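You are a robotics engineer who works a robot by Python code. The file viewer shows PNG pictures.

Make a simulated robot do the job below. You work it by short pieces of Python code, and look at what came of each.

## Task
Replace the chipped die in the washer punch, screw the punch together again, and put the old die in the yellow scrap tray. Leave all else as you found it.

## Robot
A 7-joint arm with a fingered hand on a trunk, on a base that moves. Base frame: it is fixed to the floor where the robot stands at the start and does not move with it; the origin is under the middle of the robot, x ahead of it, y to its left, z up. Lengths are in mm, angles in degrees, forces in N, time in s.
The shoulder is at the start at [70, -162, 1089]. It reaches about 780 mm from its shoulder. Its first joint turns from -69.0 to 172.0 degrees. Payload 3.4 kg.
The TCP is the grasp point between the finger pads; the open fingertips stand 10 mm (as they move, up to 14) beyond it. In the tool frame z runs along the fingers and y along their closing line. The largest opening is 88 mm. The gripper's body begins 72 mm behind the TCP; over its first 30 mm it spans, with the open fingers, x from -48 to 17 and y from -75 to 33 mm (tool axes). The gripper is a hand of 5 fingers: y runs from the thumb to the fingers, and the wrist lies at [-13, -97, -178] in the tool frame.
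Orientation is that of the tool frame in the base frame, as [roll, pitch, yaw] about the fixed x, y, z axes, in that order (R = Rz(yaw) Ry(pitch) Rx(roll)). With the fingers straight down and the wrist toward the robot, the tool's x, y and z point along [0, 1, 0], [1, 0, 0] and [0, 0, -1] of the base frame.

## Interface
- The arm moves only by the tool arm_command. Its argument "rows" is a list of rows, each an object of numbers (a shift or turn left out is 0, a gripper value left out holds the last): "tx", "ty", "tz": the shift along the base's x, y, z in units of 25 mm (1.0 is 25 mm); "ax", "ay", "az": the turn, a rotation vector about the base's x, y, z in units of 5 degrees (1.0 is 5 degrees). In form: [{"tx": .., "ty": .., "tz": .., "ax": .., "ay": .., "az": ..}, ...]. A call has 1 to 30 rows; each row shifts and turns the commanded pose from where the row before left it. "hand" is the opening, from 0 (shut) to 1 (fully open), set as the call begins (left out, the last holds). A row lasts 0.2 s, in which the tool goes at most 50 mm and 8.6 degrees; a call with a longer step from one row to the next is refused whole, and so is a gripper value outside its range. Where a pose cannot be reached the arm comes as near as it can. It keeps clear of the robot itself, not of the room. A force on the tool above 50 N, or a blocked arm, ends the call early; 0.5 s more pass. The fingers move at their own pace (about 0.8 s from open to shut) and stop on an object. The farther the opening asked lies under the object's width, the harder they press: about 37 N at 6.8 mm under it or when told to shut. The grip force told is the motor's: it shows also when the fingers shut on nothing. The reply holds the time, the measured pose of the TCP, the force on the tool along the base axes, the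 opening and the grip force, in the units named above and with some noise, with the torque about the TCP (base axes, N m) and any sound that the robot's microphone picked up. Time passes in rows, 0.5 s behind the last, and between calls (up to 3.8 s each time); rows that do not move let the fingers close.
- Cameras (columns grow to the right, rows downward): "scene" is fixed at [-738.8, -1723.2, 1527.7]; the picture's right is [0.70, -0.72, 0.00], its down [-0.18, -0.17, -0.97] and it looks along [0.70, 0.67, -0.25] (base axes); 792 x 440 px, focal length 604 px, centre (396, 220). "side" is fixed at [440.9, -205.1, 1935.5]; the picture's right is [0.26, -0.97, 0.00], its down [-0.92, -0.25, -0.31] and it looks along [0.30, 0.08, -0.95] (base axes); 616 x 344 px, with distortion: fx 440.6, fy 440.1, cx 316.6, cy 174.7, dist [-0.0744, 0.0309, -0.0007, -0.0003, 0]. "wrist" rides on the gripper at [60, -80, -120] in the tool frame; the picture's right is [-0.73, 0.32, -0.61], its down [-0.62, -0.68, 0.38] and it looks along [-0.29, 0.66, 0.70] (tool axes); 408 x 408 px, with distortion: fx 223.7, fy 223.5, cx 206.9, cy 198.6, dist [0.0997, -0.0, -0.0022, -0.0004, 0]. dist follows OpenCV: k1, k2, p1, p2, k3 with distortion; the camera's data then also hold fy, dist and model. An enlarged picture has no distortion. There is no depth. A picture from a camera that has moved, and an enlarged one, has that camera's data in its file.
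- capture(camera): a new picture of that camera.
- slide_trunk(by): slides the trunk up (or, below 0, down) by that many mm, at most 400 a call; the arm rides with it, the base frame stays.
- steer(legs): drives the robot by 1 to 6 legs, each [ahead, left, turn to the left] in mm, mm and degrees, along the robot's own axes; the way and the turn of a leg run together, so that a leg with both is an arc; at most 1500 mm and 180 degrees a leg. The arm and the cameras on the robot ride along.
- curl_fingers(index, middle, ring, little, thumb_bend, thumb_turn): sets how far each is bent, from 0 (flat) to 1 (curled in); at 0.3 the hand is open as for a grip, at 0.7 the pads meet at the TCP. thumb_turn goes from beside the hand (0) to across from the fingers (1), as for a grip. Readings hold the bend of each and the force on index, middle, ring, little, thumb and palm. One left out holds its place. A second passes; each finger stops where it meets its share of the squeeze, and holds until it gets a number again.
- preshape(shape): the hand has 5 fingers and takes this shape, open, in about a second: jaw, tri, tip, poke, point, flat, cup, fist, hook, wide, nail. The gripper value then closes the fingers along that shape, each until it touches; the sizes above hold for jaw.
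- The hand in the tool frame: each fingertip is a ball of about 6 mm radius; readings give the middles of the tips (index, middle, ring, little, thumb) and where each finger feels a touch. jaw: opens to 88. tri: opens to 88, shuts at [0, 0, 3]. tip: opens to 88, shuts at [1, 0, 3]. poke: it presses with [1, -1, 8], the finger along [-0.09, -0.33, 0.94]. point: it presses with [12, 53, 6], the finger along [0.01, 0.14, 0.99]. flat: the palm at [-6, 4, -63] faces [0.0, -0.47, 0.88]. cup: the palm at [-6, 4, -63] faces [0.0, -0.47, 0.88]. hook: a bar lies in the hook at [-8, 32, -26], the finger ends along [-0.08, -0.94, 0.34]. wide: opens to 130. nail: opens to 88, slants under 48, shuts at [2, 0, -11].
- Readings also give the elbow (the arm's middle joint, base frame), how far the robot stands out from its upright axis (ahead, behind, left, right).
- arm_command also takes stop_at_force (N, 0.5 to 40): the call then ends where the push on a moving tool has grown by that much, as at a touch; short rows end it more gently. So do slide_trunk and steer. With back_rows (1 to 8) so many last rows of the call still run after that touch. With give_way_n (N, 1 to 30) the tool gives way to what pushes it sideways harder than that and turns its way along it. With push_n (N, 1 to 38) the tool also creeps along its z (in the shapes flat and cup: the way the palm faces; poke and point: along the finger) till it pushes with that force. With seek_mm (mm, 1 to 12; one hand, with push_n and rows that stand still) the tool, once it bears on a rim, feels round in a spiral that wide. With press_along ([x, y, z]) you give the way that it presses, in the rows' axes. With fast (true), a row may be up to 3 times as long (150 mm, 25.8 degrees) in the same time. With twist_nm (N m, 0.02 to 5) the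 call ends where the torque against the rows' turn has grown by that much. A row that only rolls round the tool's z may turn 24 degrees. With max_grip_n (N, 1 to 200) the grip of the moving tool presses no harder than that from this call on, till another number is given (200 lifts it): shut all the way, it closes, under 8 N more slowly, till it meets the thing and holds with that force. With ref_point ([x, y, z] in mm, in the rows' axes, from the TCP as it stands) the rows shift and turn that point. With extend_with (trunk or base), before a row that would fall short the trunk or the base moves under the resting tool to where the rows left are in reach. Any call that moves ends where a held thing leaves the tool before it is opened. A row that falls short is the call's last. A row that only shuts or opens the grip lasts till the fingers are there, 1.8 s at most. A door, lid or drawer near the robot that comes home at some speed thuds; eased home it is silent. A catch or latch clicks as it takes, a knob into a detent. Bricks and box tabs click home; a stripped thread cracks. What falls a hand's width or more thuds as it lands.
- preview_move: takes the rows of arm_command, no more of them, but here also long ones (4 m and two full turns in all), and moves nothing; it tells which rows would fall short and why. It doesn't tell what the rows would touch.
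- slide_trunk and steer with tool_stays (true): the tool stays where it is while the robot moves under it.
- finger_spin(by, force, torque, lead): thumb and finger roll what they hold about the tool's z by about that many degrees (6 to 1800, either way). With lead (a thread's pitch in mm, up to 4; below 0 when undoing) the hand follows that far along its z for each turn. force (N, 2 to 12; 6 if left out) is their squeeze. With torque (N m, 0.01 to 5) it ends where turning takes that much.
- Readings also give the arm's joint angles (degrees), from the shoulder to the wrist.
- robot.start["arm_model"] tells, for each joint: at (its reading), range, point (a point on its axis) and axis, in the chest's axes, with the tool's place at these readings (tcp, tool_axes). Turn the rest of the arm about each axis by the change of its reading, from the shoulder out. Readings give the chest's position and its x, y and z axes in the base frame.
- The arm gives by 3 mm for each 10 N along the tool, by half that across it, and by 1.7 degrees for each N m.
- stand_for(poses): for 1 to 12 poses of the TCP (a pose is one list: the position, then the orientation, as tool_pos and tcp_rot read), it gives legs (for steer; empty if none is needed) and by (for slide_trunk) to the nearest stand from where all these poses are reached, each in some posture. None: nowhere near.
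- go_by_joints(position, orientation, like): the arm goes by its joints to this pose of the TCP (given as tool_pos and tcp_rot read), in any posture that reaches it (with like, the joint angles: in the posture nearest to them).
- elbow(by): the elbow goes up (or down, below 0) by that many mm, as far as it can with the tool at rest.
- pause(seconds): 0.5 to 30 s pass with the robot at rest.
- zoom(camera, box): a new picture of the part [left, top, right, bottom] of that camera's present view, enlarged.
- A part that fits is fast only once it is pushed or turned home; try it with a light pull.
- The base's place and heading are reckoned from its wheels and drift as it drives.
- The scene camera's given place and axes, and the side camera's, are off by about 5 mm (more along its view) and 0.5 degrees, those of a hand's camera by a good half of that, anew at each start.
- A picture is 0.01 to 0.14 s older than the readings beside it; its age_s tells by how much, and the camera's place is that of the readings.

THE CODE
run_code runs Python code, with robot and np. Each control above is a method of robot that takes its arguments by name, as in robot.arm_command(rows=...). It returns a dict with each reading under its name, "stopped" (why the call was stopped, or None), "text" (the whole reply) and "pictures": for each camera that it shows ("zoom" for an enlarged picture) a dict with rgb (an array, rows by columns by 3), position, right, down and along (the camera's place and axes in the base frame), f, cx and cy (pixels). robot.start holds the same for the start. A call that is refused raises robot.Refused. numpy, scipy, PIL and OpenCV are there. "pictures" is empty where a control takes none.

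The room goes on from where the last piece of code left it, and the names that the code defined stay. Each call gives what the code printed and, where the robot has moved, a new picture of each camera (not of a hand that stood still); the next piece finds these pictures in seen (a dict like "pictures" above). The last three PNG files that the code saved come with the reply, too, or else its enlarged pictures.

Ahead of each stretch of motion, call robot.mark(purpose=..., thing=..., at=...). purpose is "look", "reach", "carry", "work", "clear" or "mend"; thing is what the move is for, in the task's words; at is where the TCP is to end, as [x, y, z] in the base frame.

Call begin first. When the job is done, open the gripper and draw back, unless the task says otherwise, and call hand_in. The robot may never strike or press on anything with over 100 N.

Request:
begin()

```text
The code runs in /workdir/runs/start0.
time_s: 0.0
tool_pos: [315.8, 107.8, 1082.7]
tcp_rot: [-180.0, -0.1, 90.0]
wrist_force: [-0.2, 0.0, -0.9]
moment: [0.01, 0.0, -0.04]
gripper_width: 87.5
gripper_force: 0.0
shape: jaw
bend: [0.3, 0.3, 0.3, 0.3, 0.3, 0.97]
finger forces: [0.1, 0.0, 0.0, 0.0, 0.1, 0.0]
fingertips: [[4.8, 49.3, 2.0], [-9.5, 49.7, 3.2], [-22.9, 49.0, -0.7], [-36.0, 48.4, -16.4], [0.3, -49.2, 0.8]]
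joint angles: [142.9, 3.7, -93.2, 118.2, -76.9, 80.8, -67.0]
elbow: [260.2, -152.9, 1335.7]
trunk travel left (down, up): [-575.0, 365.0]
robot x, y, heading: [1.7, 1.8, -0.0]
stands out: [381.0, 261.0, 261.0, 261.0]
chest position: [-0.4, -1.3, 1088.7]
chest axes: [[1.0, 0.0, -0.0003], [0.0, 1.0, 0.0006], [0.0003, -0.0006, 1.0]]
at 0 s; pictures: scene, wrist, side
```

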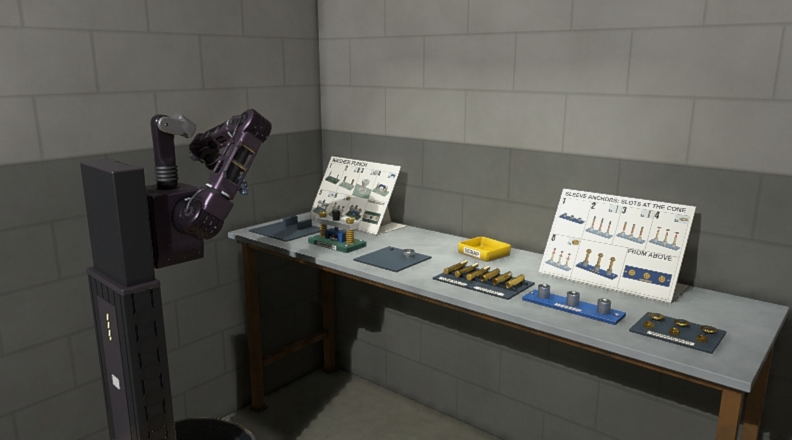

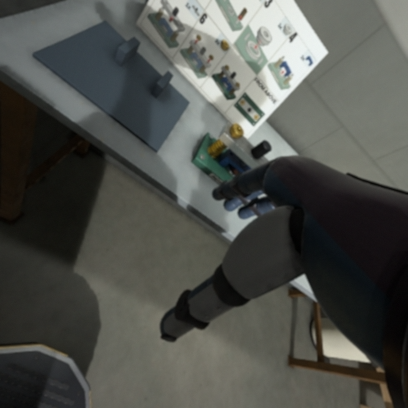

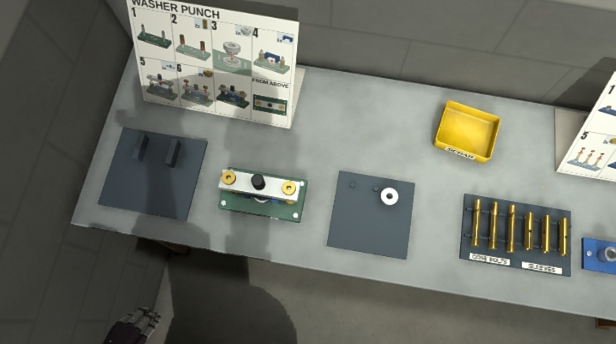

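```python
from PIL import Image
import json
def save(p,name,scale=1):
    im=Image.fromarray(p['rgb'].astype('uint8'))
    if scale!=1: im=im.resize((int(im.width*scale),int(im.height*scale)),Image.LANCZOS)
    im.save(name)
def Z(cam,box,name=None,scale=1):
    r=robot.zoom(camera=cam,box=box)
    p=r['pictures']['zoom']
    if name: save(p,name,scale)
    return p
print(robot.start.keys())
print(robot.start['arm_model'])
p=Z('side',[120,0,310,135],'a.png'); print(p['rgb'].shape,{k:v for k,v in p.items() if k!='rgb'})
p=Z('side',[205,150,325,235],'b.png')
p=Z('scene',[300,150,410,260],'c.png')
```

```text
dict_keys(['stopped', 'text', 'time_s', 'tool_pos', 'tcp_rot', 'wrist_force', 'moment', 'gripper_width', 'gripper_force', 'shape', 'bend', 'finger forces', 'fingertips', 'joint angles', 'elbow', 'trunk travel left (down, up)', 'robot x, y, heading', 'stands out', 'chest position', 'chest axes', 'pictures', 'arm_model'])
{'at': [142.88, 3.69, -93.16, 118.24, -76.89, 80.78, -66.96], 'range': [[-66.0, 170.0], [-23.0, 147.0], [-147.0, 147.0], [2.0, 144.0], [-164.0, 164.0], [-81.0, 81.0], [-172.0, 172.0]], 'point': [[69.6, -94.5, 0.1], [69.6, -161.0, 0.1], [125.4, -166.9, 73.9], [258.0, -152.3, 246.5], [256.5, -64.6, 236.6], [218.9, 96.6, 172.4], [252.0, 96.5, 128.5]], 'axis': [[0.0, -1.0, 0.0006], [0.7976, -0.0004, -0.6032], [0.602, -0.0639, 0.796], [-0.7942, 0.0554, 0.6051], [-0.2119, 0.9081, -0.3613], [-0.7348, -0.3917, -0.5537], [0.6021, -0.0008, -0.7984]], 'slides': [False, False, False, False, False, False, False], 'tcp': [315.8, 109.0, -5.4], 'tool_axes': [[0.0002, 1.0, -0.0008], [1.0, -0.0002, 0.0004], [0.0004, -0.0008, -1.0]]}
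(346, 616, 3) {'position': array([ 440.9, -205.1, 1935.5]), 'right': array([ 0.2595, -0.9658,  0.    ]), 'down': array([-0.9169, -0.2463, -0.3141]), 'along': array([ 0.3033,  0.0815, -0.9494]), 'f': 1098.3, 'cx': 566.8, 'cy': 445.6, 'age_s': 0.031}
at 0 s; pictures: a.png, b.png, c.png
```

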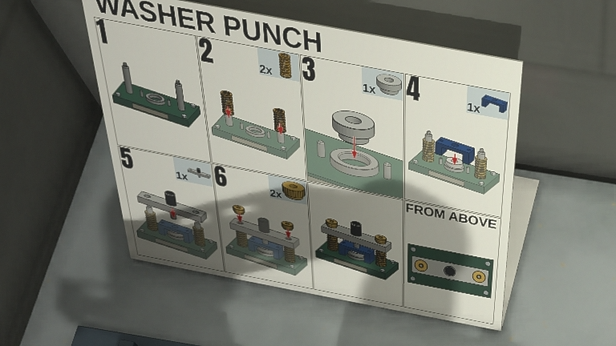

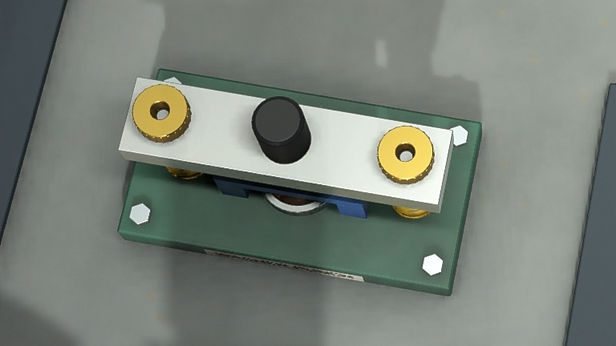

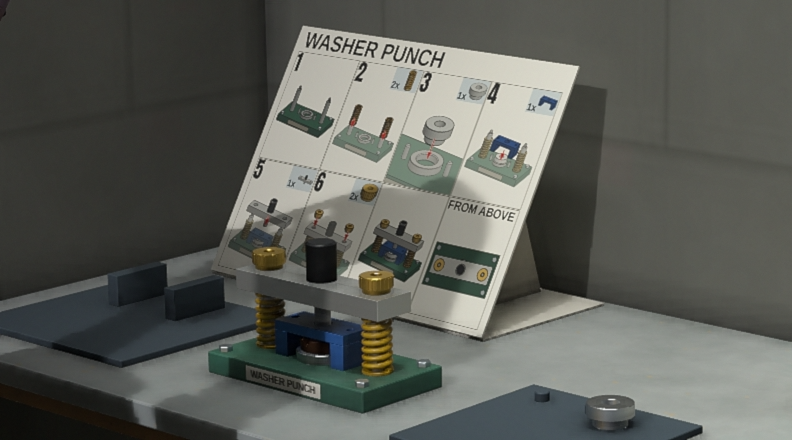

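```python
p=Z('side',[125,10,215,65],'a.png',1.5)
p=Z('side',[205,15,305,80],'b.png',1.5)
p=Z('side',[130,60,230,120],'c.png',1.5)
```

```text
at 0 s; pictures: a.png, b.png, c.png
```

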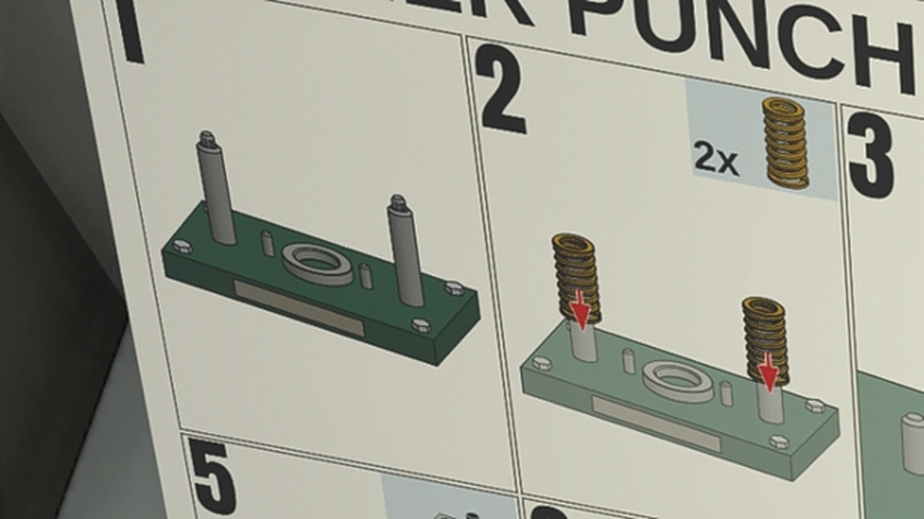

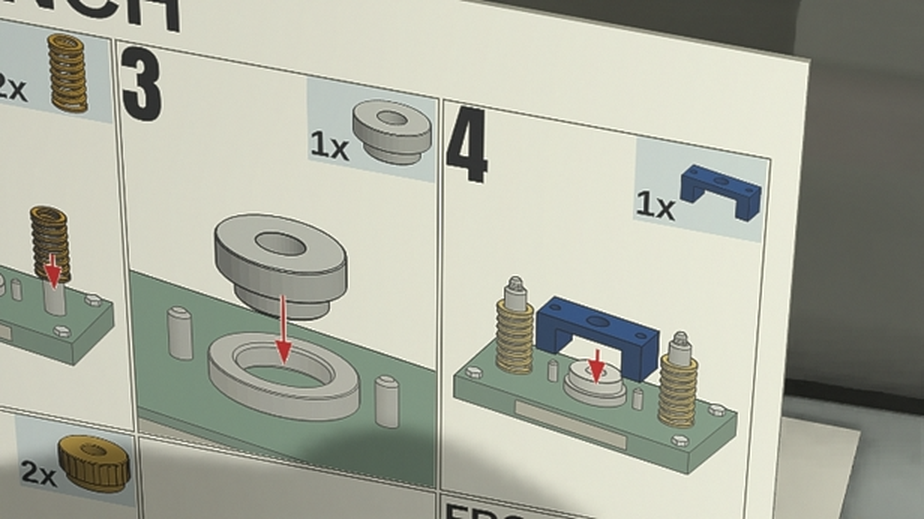

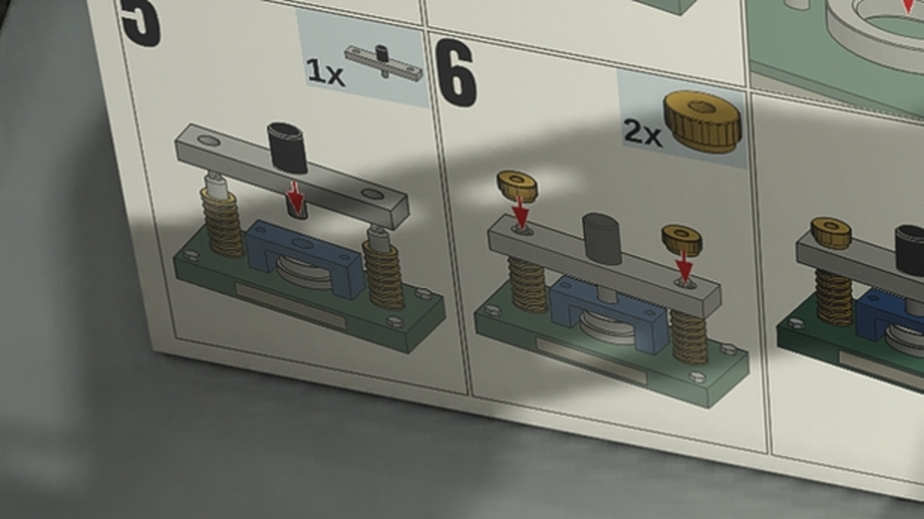

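```python
p=Z('scene',[305,200,375,256],'a.png',1.5)
p=Z('side',[320,160,425,265],'b.png',1.5)
p=Z('side',[90,120,215,225],'c.png',1.5)
```

```text
at 0 s; pictures: a.png, b.png, c.png
```

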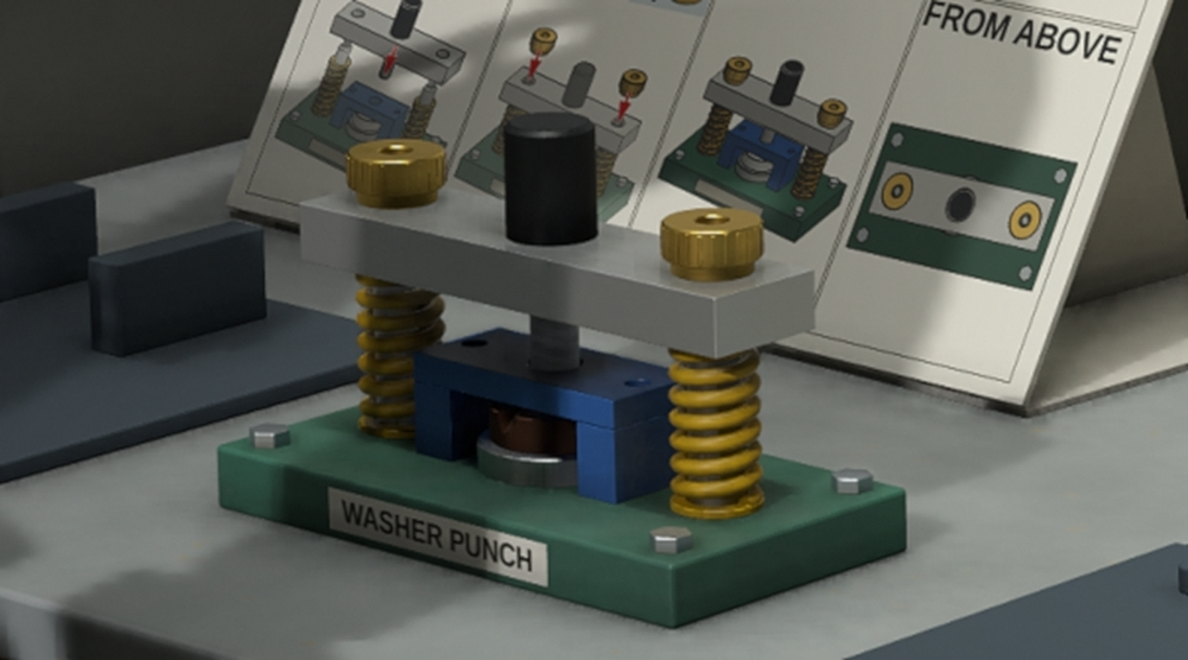

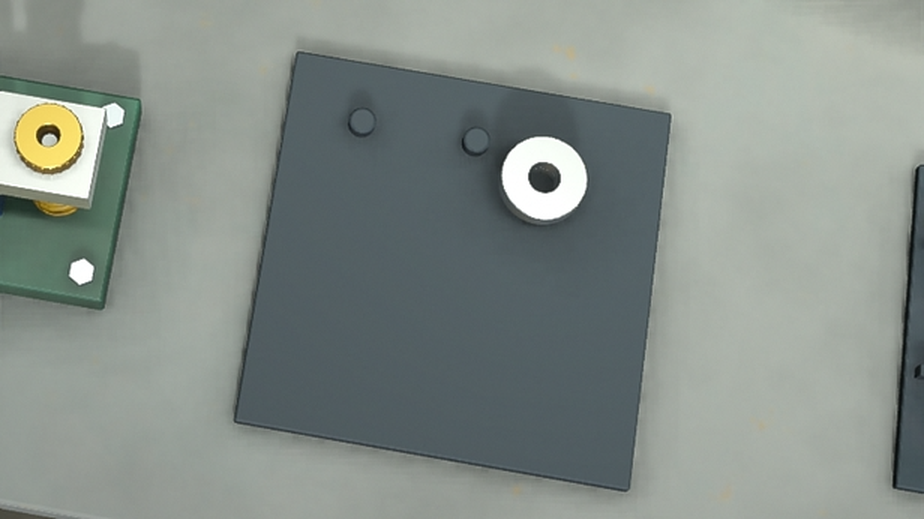

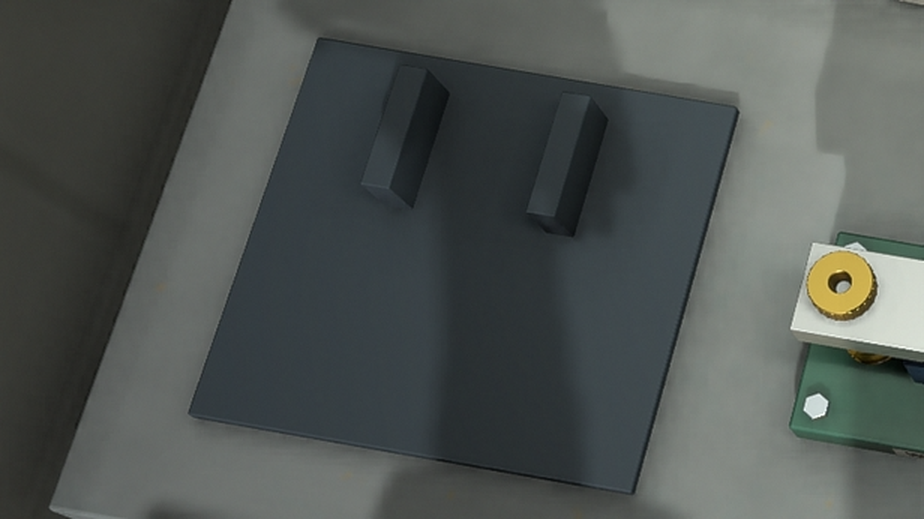

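```python
import cv2
def ray(p,u,v):
    if 'dist' in p and p.get('dist') is not None and np.any(np.array(p['dist'])!=0):
        K=np.array([[p['f'],0,p['cx']],[0,p.get('fy',p['f']),p['cy']],[0,0,1.]])
        x,y=cv2.undistortPoints(np.array([[[u,v]]],float),K,np.array(p['dist'],float))[0,0]
    else:
        x,y=(u-p['cx'])/p['f'],(v-p['cy'])/p['f']
    d=np.array(p['along'])+x*np.array(p['right'])+y*np.array(p['down'])
    return np.array(p['position'],float),d/np.linalg.norm(d)
def tri(*rays):
    A=np.zeros((3,3));b=np.zeros(3)
    for o,d in rays:
        M=np.eye(3)-np.outer(d,d);A+=M;b+=M@o
    X=np.linalg.solve(A,b)
    return X,[np.linalg.norm((np.eye(3)-np.outer(d,d))@(X-o)) for o,d in rays]
def onz(p,u,v,z):
    o,d=ray(p,u,v); return o+d*(z-o[2])/d[2]
def proj(p,X):
    X=np.array(X,float)-np.array(p['position'])
    c=np.array([X@p['right'],X@p['down'],X@p['along']])
    if 'dist' in p and p.get('dist') is not None and np.any(np.array(p['dist'])!=0):
        K=np.array([[p['f'],0,p['cx']],[0,p.get('fy',p['f']),p['cy']],[0,0,1.]])
        return cv2.projectPoints(c.reshape(1,3),np.zeros(3),np.zeros(3),K,np.array(p['dist'],float))[0].ravel()
    return np.array([p['cx']+p['f']*c[0]/c[2],p['cy']+p['f']*c[1]/c[2]])
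np.set_printoptions(precision=1,suppress=True)
S1=Z('side',[210,160,315,225],'a.png',2)
C1=Z('scene',[305,200,375,256],'b.png',2)
for p in (S1,C1): print(p['rgb'].shape,{k:v for k,v in p.items() if k!='rgb'})
print({k:{a:b for a,b in v.items() if a!='rgb'} for k,v in robot.start['pictures'].items()})
```

```text
(346, 616, 3) {'position': array([ 440.9, -205.1, 1935.5]), 'right': array([ 0.3, -1. ,  0. ]), 'down': array([-0.9, -0.2, -0.3]), 'along': array([ 0.3,  0.1, -0.9]), 'f': 2335.6, 'cx': 596.2, 'cy': 77.9, 'age_s': 0.031}
(440, 792, 3) {'position': array([ -738.8, -1723.2,  1527.7]), 'right': array([ 0.7, -0.7,  0. ]), 'down': array([-0.2, -0.2, -1. ]), 'along': array([ 0.7,  0.7, -0.2]), 'f': 4749.2, 'cx': 836.0, 'cy': 157.1, 'age_s': 0.042}
{'scene': {'position': array([ -738.8, -1723.2,  1527.7]), 'right': array([ 0.7, -0.7,  0. ]), 'down': array([-0.2, -0.2, -1. ]), 'along': array([ 0.7,  0.7, -0.2]), 'f': 604.4, 'cx': 396.0, 'cy': 220.0, 'age_s': 0.042}, 'wrist': {'position': array([ 236.7,  167.1, 1203.4]), 'right': array([ 0.3, -0.7,  0.6]), 'down': array([-0.7, -0.6, -0.4]), 'along': array([ 0.7, -0.3, -0.7]), 'f': 223.7, 'cx': 206.9, 'cy': 198.6, 'fy': 223.5, 'dist': array([ 0.1, -0. , -0. , -0. ,  0. ]), 'model': 'radial', 'age_s': 0.022}, 'side': {'position': array([ 440.9, -205.1, 1935.5]), 'right': array([ 0.3, -1. ,  0. ]), 'down': array([-0.9, -0.2, -0.3]), 'along': array([ 0.3,  0.1, -0.9]), 'f': 440.6, 'cx': 316.6, 'cy': 174.7, 'fy': 440.1, 'dist': array([-0.1,  0. , -0. , -0. ,  0. ]), 'model': 'radial', 'age_s': 0.031}}
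at 0 s; pictures: a.png, b.png
```

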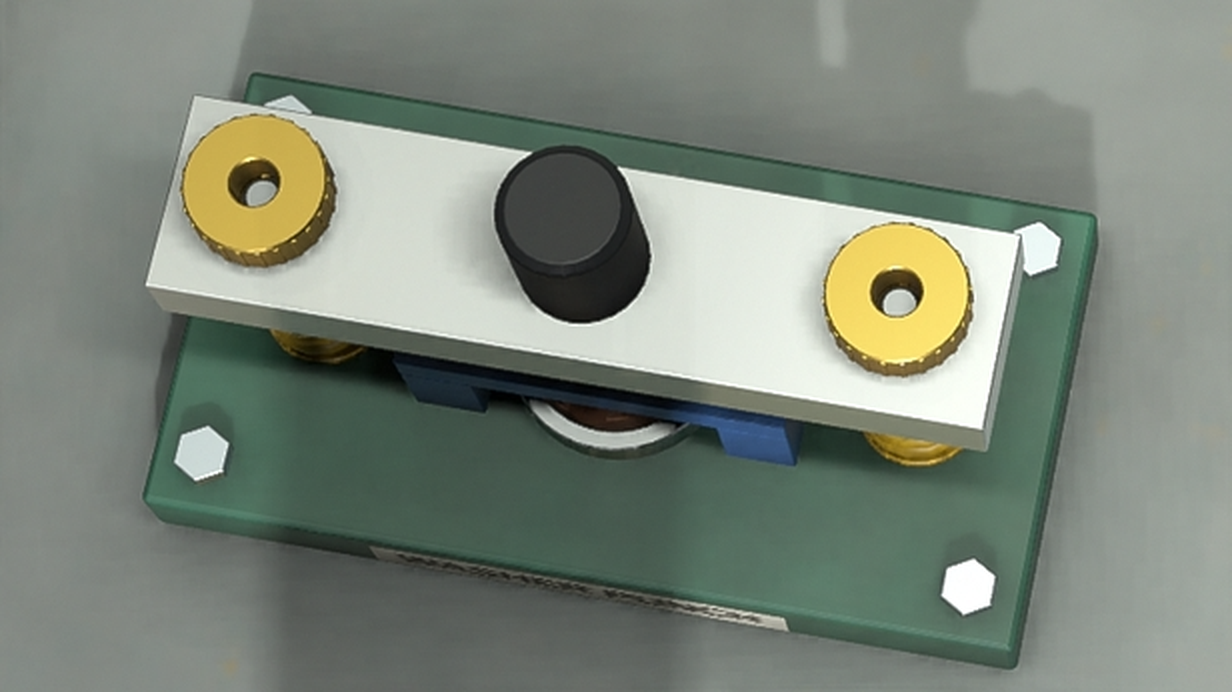

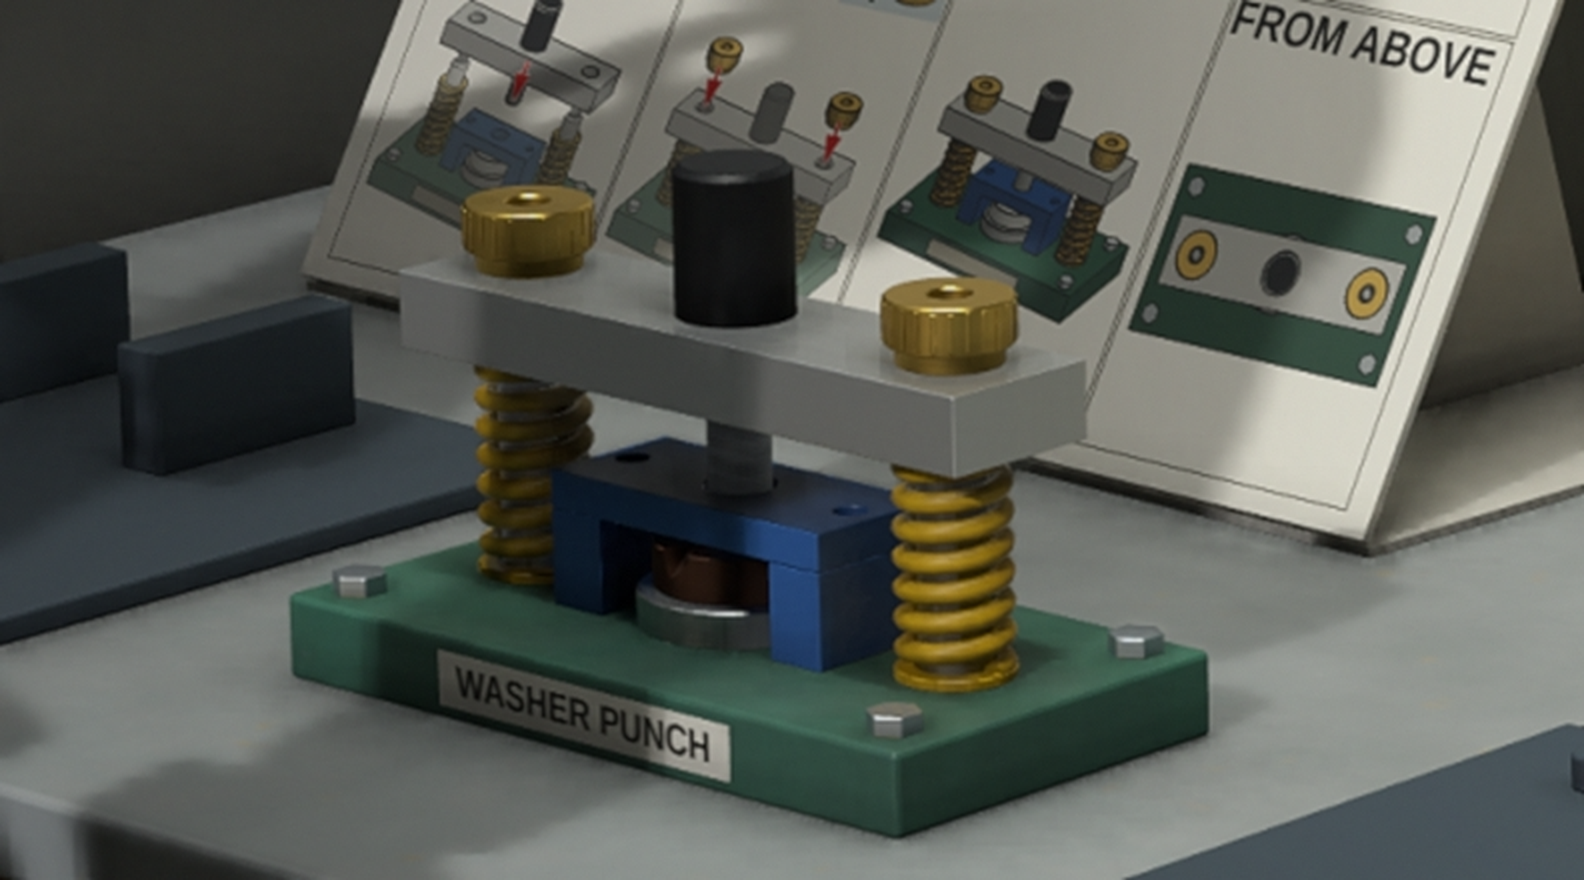

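```python
def T(a,b,s=2): 
    f=lambda q:((q[0]+.5)/s-.5,(q[1]+.5)/s-.5)
    return tri(ray(S1,*f(a)),ray(C1,*f(b)))
pts={'nutL':((254,182),(528,200)),'nutR':((897,292),(949,292)),'knob':((563,207),(733,165)),
'boltFL':((201,452),(359,574)),'boltFR':((968,586),(894,713)),'boltBR':((1036,248),(1136,635)),
'plateFLtop':((146,286),(401,270)),'plateFRtop':((985,430),(953,398)),'plateBRtop':((1021,236),(1085,362)),'plateFRbot':((985,451),(953,476)),
'baseFLtop':((143,497),(292,599)),'baseFRtop':((1015,654),(899,755)),'baseBRtop':((1097,215),(1207,654)),'baseFRbot':((1013,669),(899,836)),
'blueFRbot':((796,465),(822,671)),'blueFLbot':((415,402),(556,603)),'blueFRtop':((801,425),(819,533))}
P={}
for k,(a,b) in pts.items():
    X,e=T(a,b);P[k]=X;print(k,X,np.round(e,1))
print(P['nutL']-P['nutR'],np.linalg.norm(P['nutL']-P['nutR']))
S2=Z('side',[325,160,420,220],'a.png',2)
C2=Z('scene',[350,235,435,280],'b.png',2)
C3=Z('scene',[245,205,325,250],'c.png',2)
```

```text
nutL [693.4  66.6 979.3] [6.5 6.5]
nutR [706.4 -73.9 977.6] [6.8 6.8]
knob [700.3  -3.5 998.3] [6.6 6.6]
boltFL [651.   83.7 889.1] [6.1 6.1]
boltFR [667.4 -96.2 886.6] [6.5 6.5]
boltBR [750.1 -89.7 886.7] [7.1 7.1]
plateFLtop [669.   86.5 962.7] [6.4 6.4]
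plateFRtop [686.  -98.2 959.9] [6.5 6.5]
plateBRtop [730.9 -94.1 959.3] [7.1 7.1]
plateFRbot [686.2 -97.4 940.8] [6.6 6.6]
baseFLtop [638.5  94.8 883.2] [6.2 6.2]
baseFRtop [ 656.  -110.6  881.8] [6.7 6.7]
baseBRtop [ 763.3 -100.8  881.4] [7. 7.]
baseFRbot [ 656.5 -109.2  861.6] [6.7 6.7]
blueFRbot [685.4 -49.5 883.6] [6.6 6.6]
blueFLbot [676.7  40.2 884.8] [6.8 6.8]
blueFRtop [685.3 -52.2 918.6] [4.9 4.9]
[-13.  140.5   1.8] 141.1091790442529
at 0 s; pictures: a.png, b.png, c.png
```

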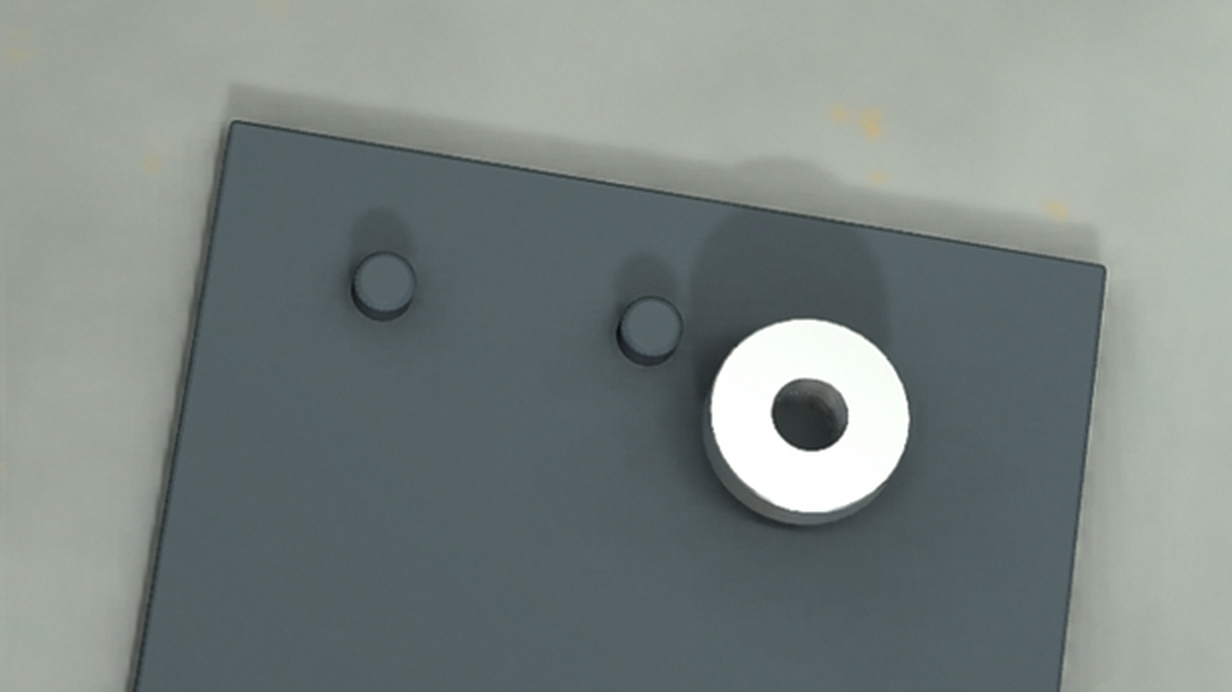

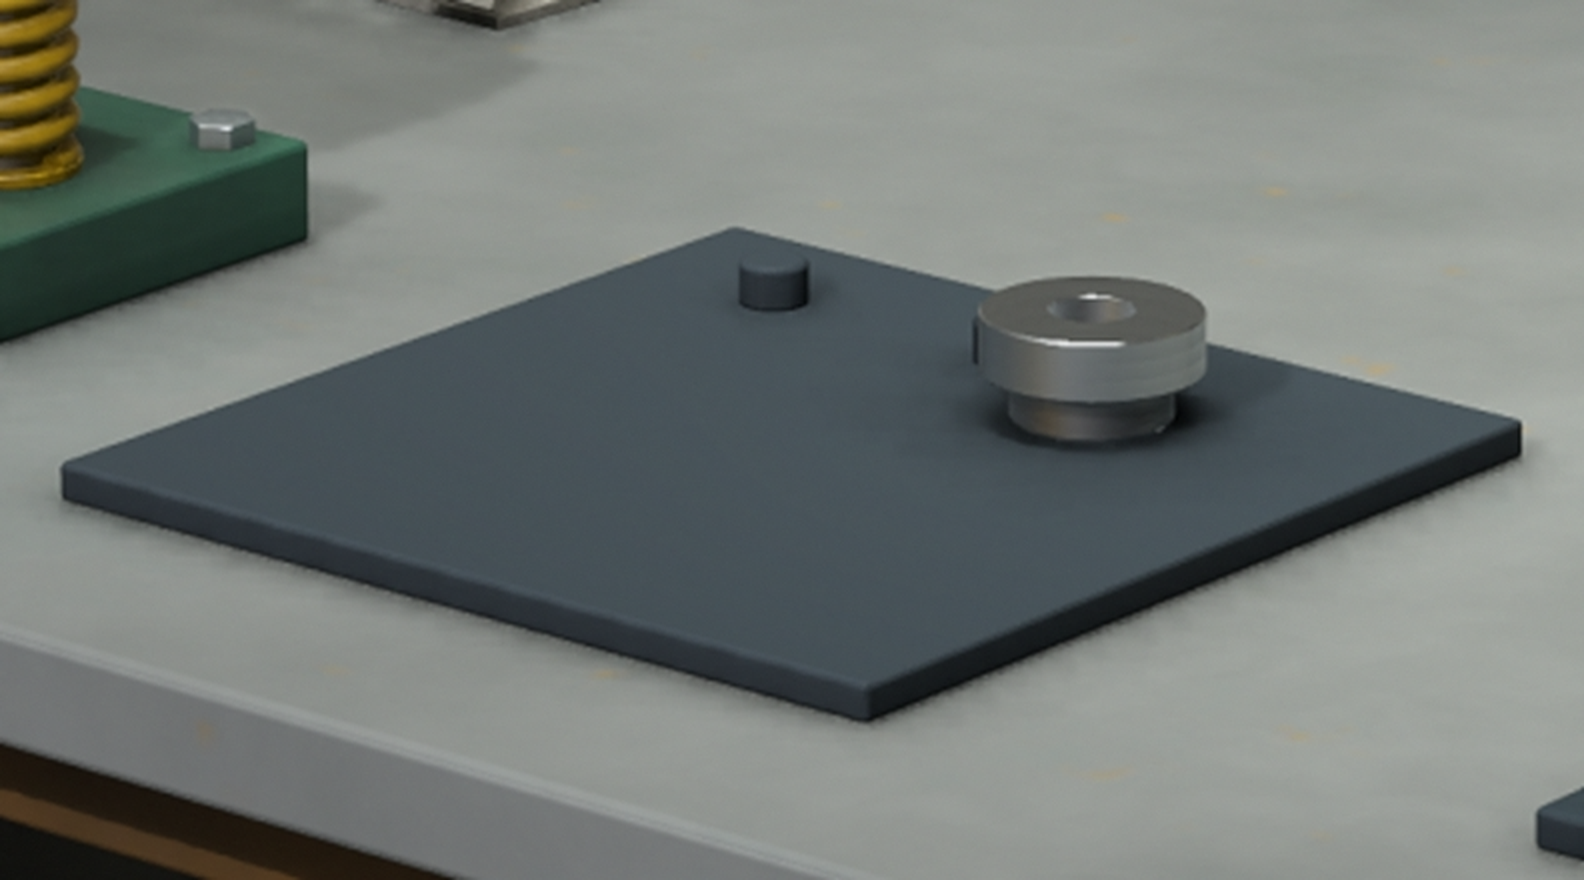

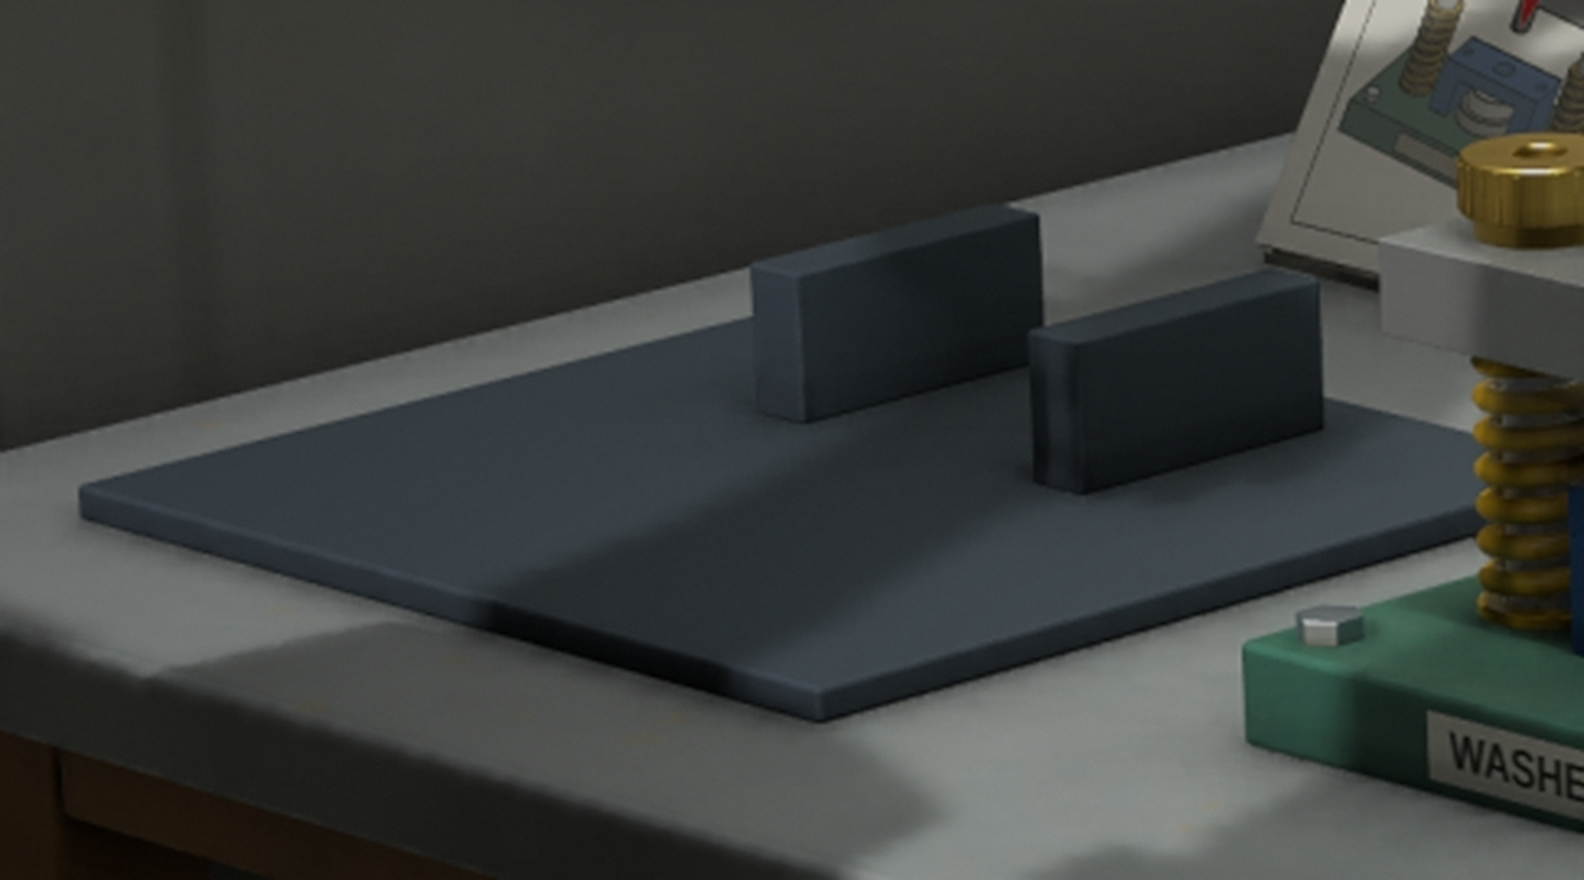

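```python
def f2(q,s=2): return ((q[0]+.5)/s-.5,(q[1]+.5)/s-.5)
def T2(pa,a,pb,b,s=2): return tri(ray(pa,*f2(a,s)),ray(pb,*f2(b,s)))
for k,a,b in [('peg1',(384,283),(773,262)),('die',(810,414),(1092,309)),('matBL',(233,122),(735,228)),('matBR',(1106,267),(1521,422))]:
    X,e=T2(S2,a,C2,b);P[k]=X;print(k,X,np.round(e,1))
P['peg2']=onz(S2,*f2((651,327)),P['peg1'][2]);print(P['peg2'],np.linalg.norm(P['peg2']-P['peg1']))
def W(p,a,b,z,s=2): return np.linalg.norm(onz(p,*f2(a,s),z)-onz(p,*f2(b,s),z))
print('die d',W(S2,(711,414),(910,414),P['die'][2]),'hole',W(S2,(772,414),(848,414),P['die'][2]),'peg',W(S2,(352,283),(416,283),P['peg1'][2]))
print('nut d',W(S1,(823,292),(971,292),978),'hole',W(S1,(871,292),(923,292),978),'knob',W(S1,(495,210),(632,210),996))
S3=Z('side',[110,120,205,180],'a.png',2)
S4=Z('side',[420,90,520,170],'b.png',1.5)
C4=Z('scene',[445,225,525,270],'c.png',1.5)
```

```text
peg1 [ 784.1 -213.2  874.8] [7.7 7.7]
die [ 775.1 -308.6  887.1] [7.5 7.5]
matBL [ 814.8 -171.9  866.6] [8. 8.]
matBR [ 833.  -367.5  863.7] [7.9 7.9]
[ 783.3 -267.   874.8] 53.787903126846956
die d 42.76580389742738 hole 16.332668825148136 peg 14.034665131779958
nut d 31.651374991325476 hole 11.120753375330619 knob 28.91444688316881
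at 0 s; pictures: a.png, b.png, c.png
```

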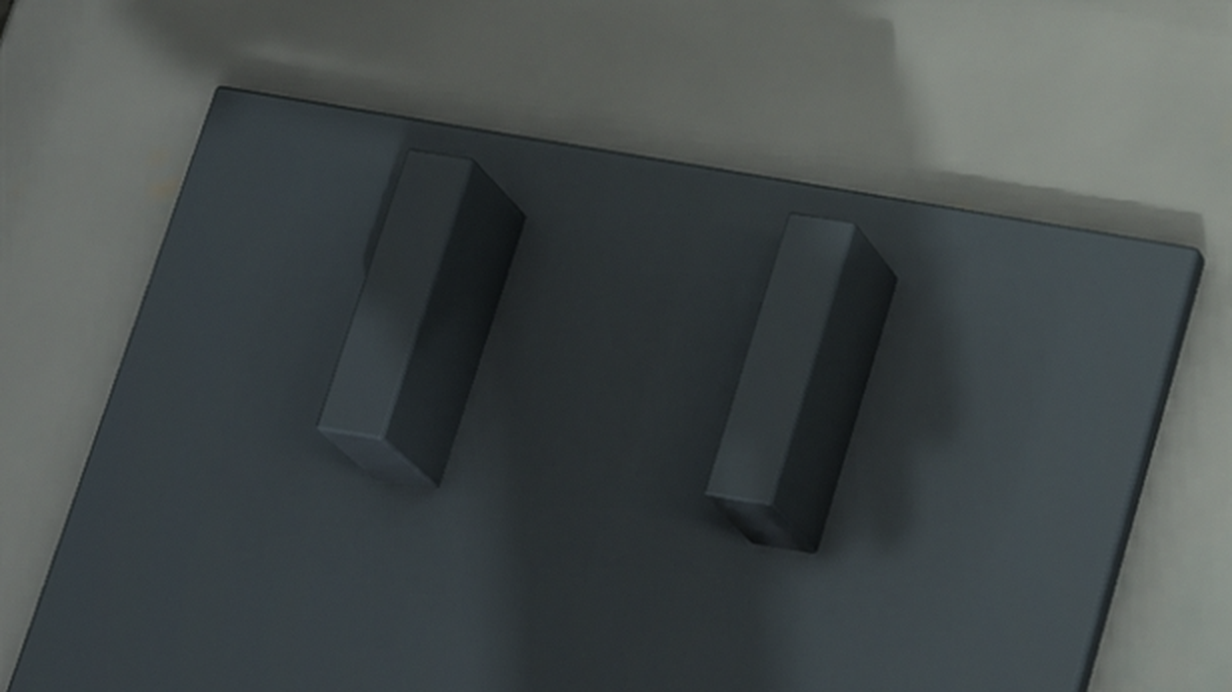

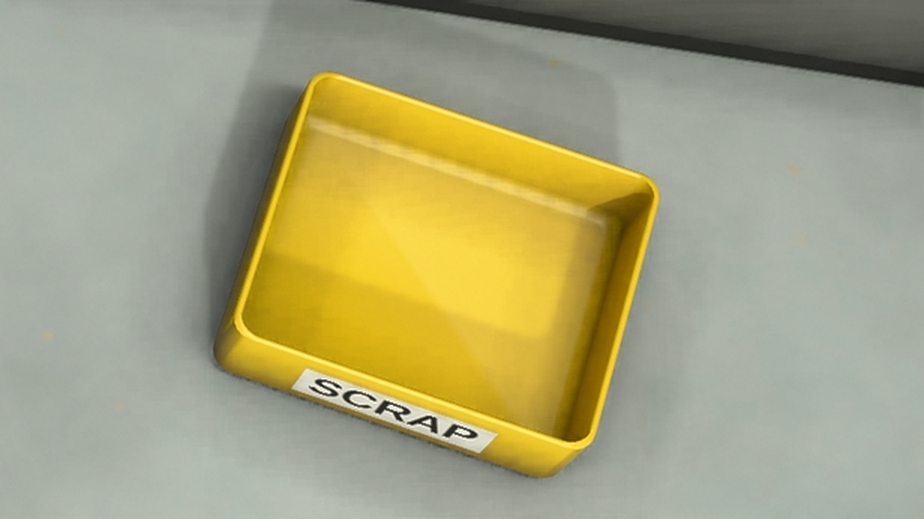

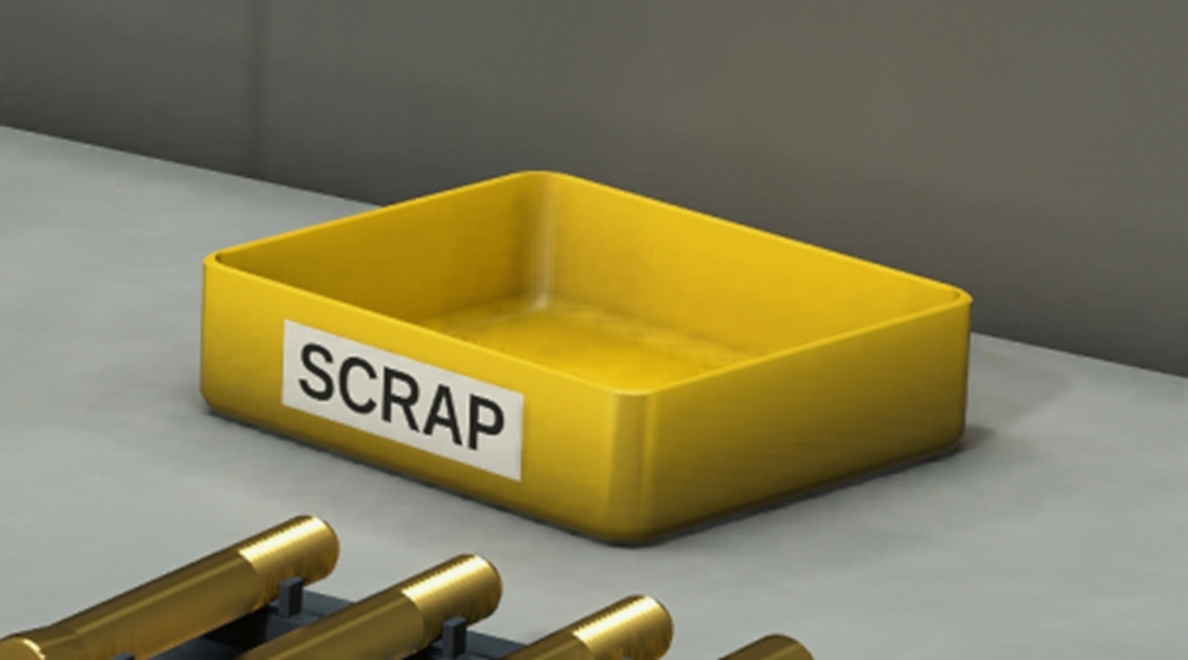

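```python
for k,a,b in [('r1FL',(318,428),(752,264)),('r1FR',(384,437),(800,274)),('r1BR',(471,159),(1038,213)),('r2FL',(706,494),(1030,333)),('r2FR',(772,504),(1080,344)),('r2BR',(855,223),(1318,280)),('r2FRb',(817,552),(1084,492))]:
    X,e=T2(S3,a,C3,b);P[k]=X;print(k,X,np.round(e,1))
for k,a,b in [('tFL',(238,330),(208,260)),('tFR',(585,445),(632,394)),('tBR',(655,185),(968,294)),('tBL',(320,75),(538,172))]:
    X,e=T2(S4,a,C4,b,1.5);P[k]=X;print(k,X,np.round(e,1))
F=robot.start['pictures']['side']
for k,(u,v) in {'tableFL':(71,222),'tableF':(450,298),'tableBL':(132,56),'cardL':(141,100),'cardR':(290,128),'matL_FL':(99,204),'matL_FR':(187,222),'matR_FL':(328,244),'matR_FR':(407,259)}.items(): print(k,onz(F,u,v,862))
print('cardtopR',T2(F,(300,21),robot.start['pictures']['scene'],(401,166),1))
import inspect
print([m for m in dir(robot) if not m.startswith('_')])
for yaw in (60,95,130,150,180):
    poses=[[700,68,970,180,0,yaw],[706,-74,970,180,0,yaw],[700,-3,890,180,0,yaw],[775,-308,880,180,0,yaw],[750,250,930,180,0,yaw],[700,-3,1060,180,0,yaw]]
    print(yaw,robot.stand_for(poses=poses)['text'])
```

```text
r1FL [698.2 341.4 908.3] [6.2 6.2]
r1FR [700.  326.6 908.3] [6.2 6.2]
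r1BR [767.1 332.8 908.6] [6.8 6.8]
r2FL [706.5 254.4 906.7] [6.4 6.4]
r2FR [708.2 239.6 906.6] [6.5 6.5]
r2BR [775.5 245.4 907. ] [6.9 6.9]
r2FRb [708.2 239.9 874.3] [6.3 6.3]
tFL [ 950.8 -395.2  894.8] [9.4 9.4]
tFR [ 937.4 -536.3  893.2] [8.2 8.2]
tBR [1059.1 -549.2  893.7] [9.5 9.5]
tBL [1072.5 -407.8  895. ] [9.5 9.5]
tableFL [500.5 454.3 862. ]
tableF [ 567.6 -499.3  862. ]
tableBL [993.  491.6 862. ]
cardL [867.8 410.6 862. ]
cardR [892.1 -10.6 862. ]
matL_FL [563.3 403.  862. ]
matL_FR [579.7 167.  862. ]
matR_FL [ 618.6 -186.2  862. ]
matR_FR [ 632.3 -380.9  862. ]
cardtopR (array([1043.3,  -12.7, 1127.3]), [np.float64(9.105629384304251), np.float64(9.105629384304091)])
['Refused', 'start']
60 legs: [[300.0, 150.0, 0.0]]
by: 0.0
95 legs: [[300.0, 75.0, 0.0]]
by: 0.0
130 legs: [[300.0, 75.0, 0.0]]
by: 0.0
150 legs: [[300.0, 0.0, 0.0]]
by: 0.0
180 legs: [[375.0, 0.0, 0.0]]
by: 0.0
at 0 s; pictures: scene, wrist, side
```

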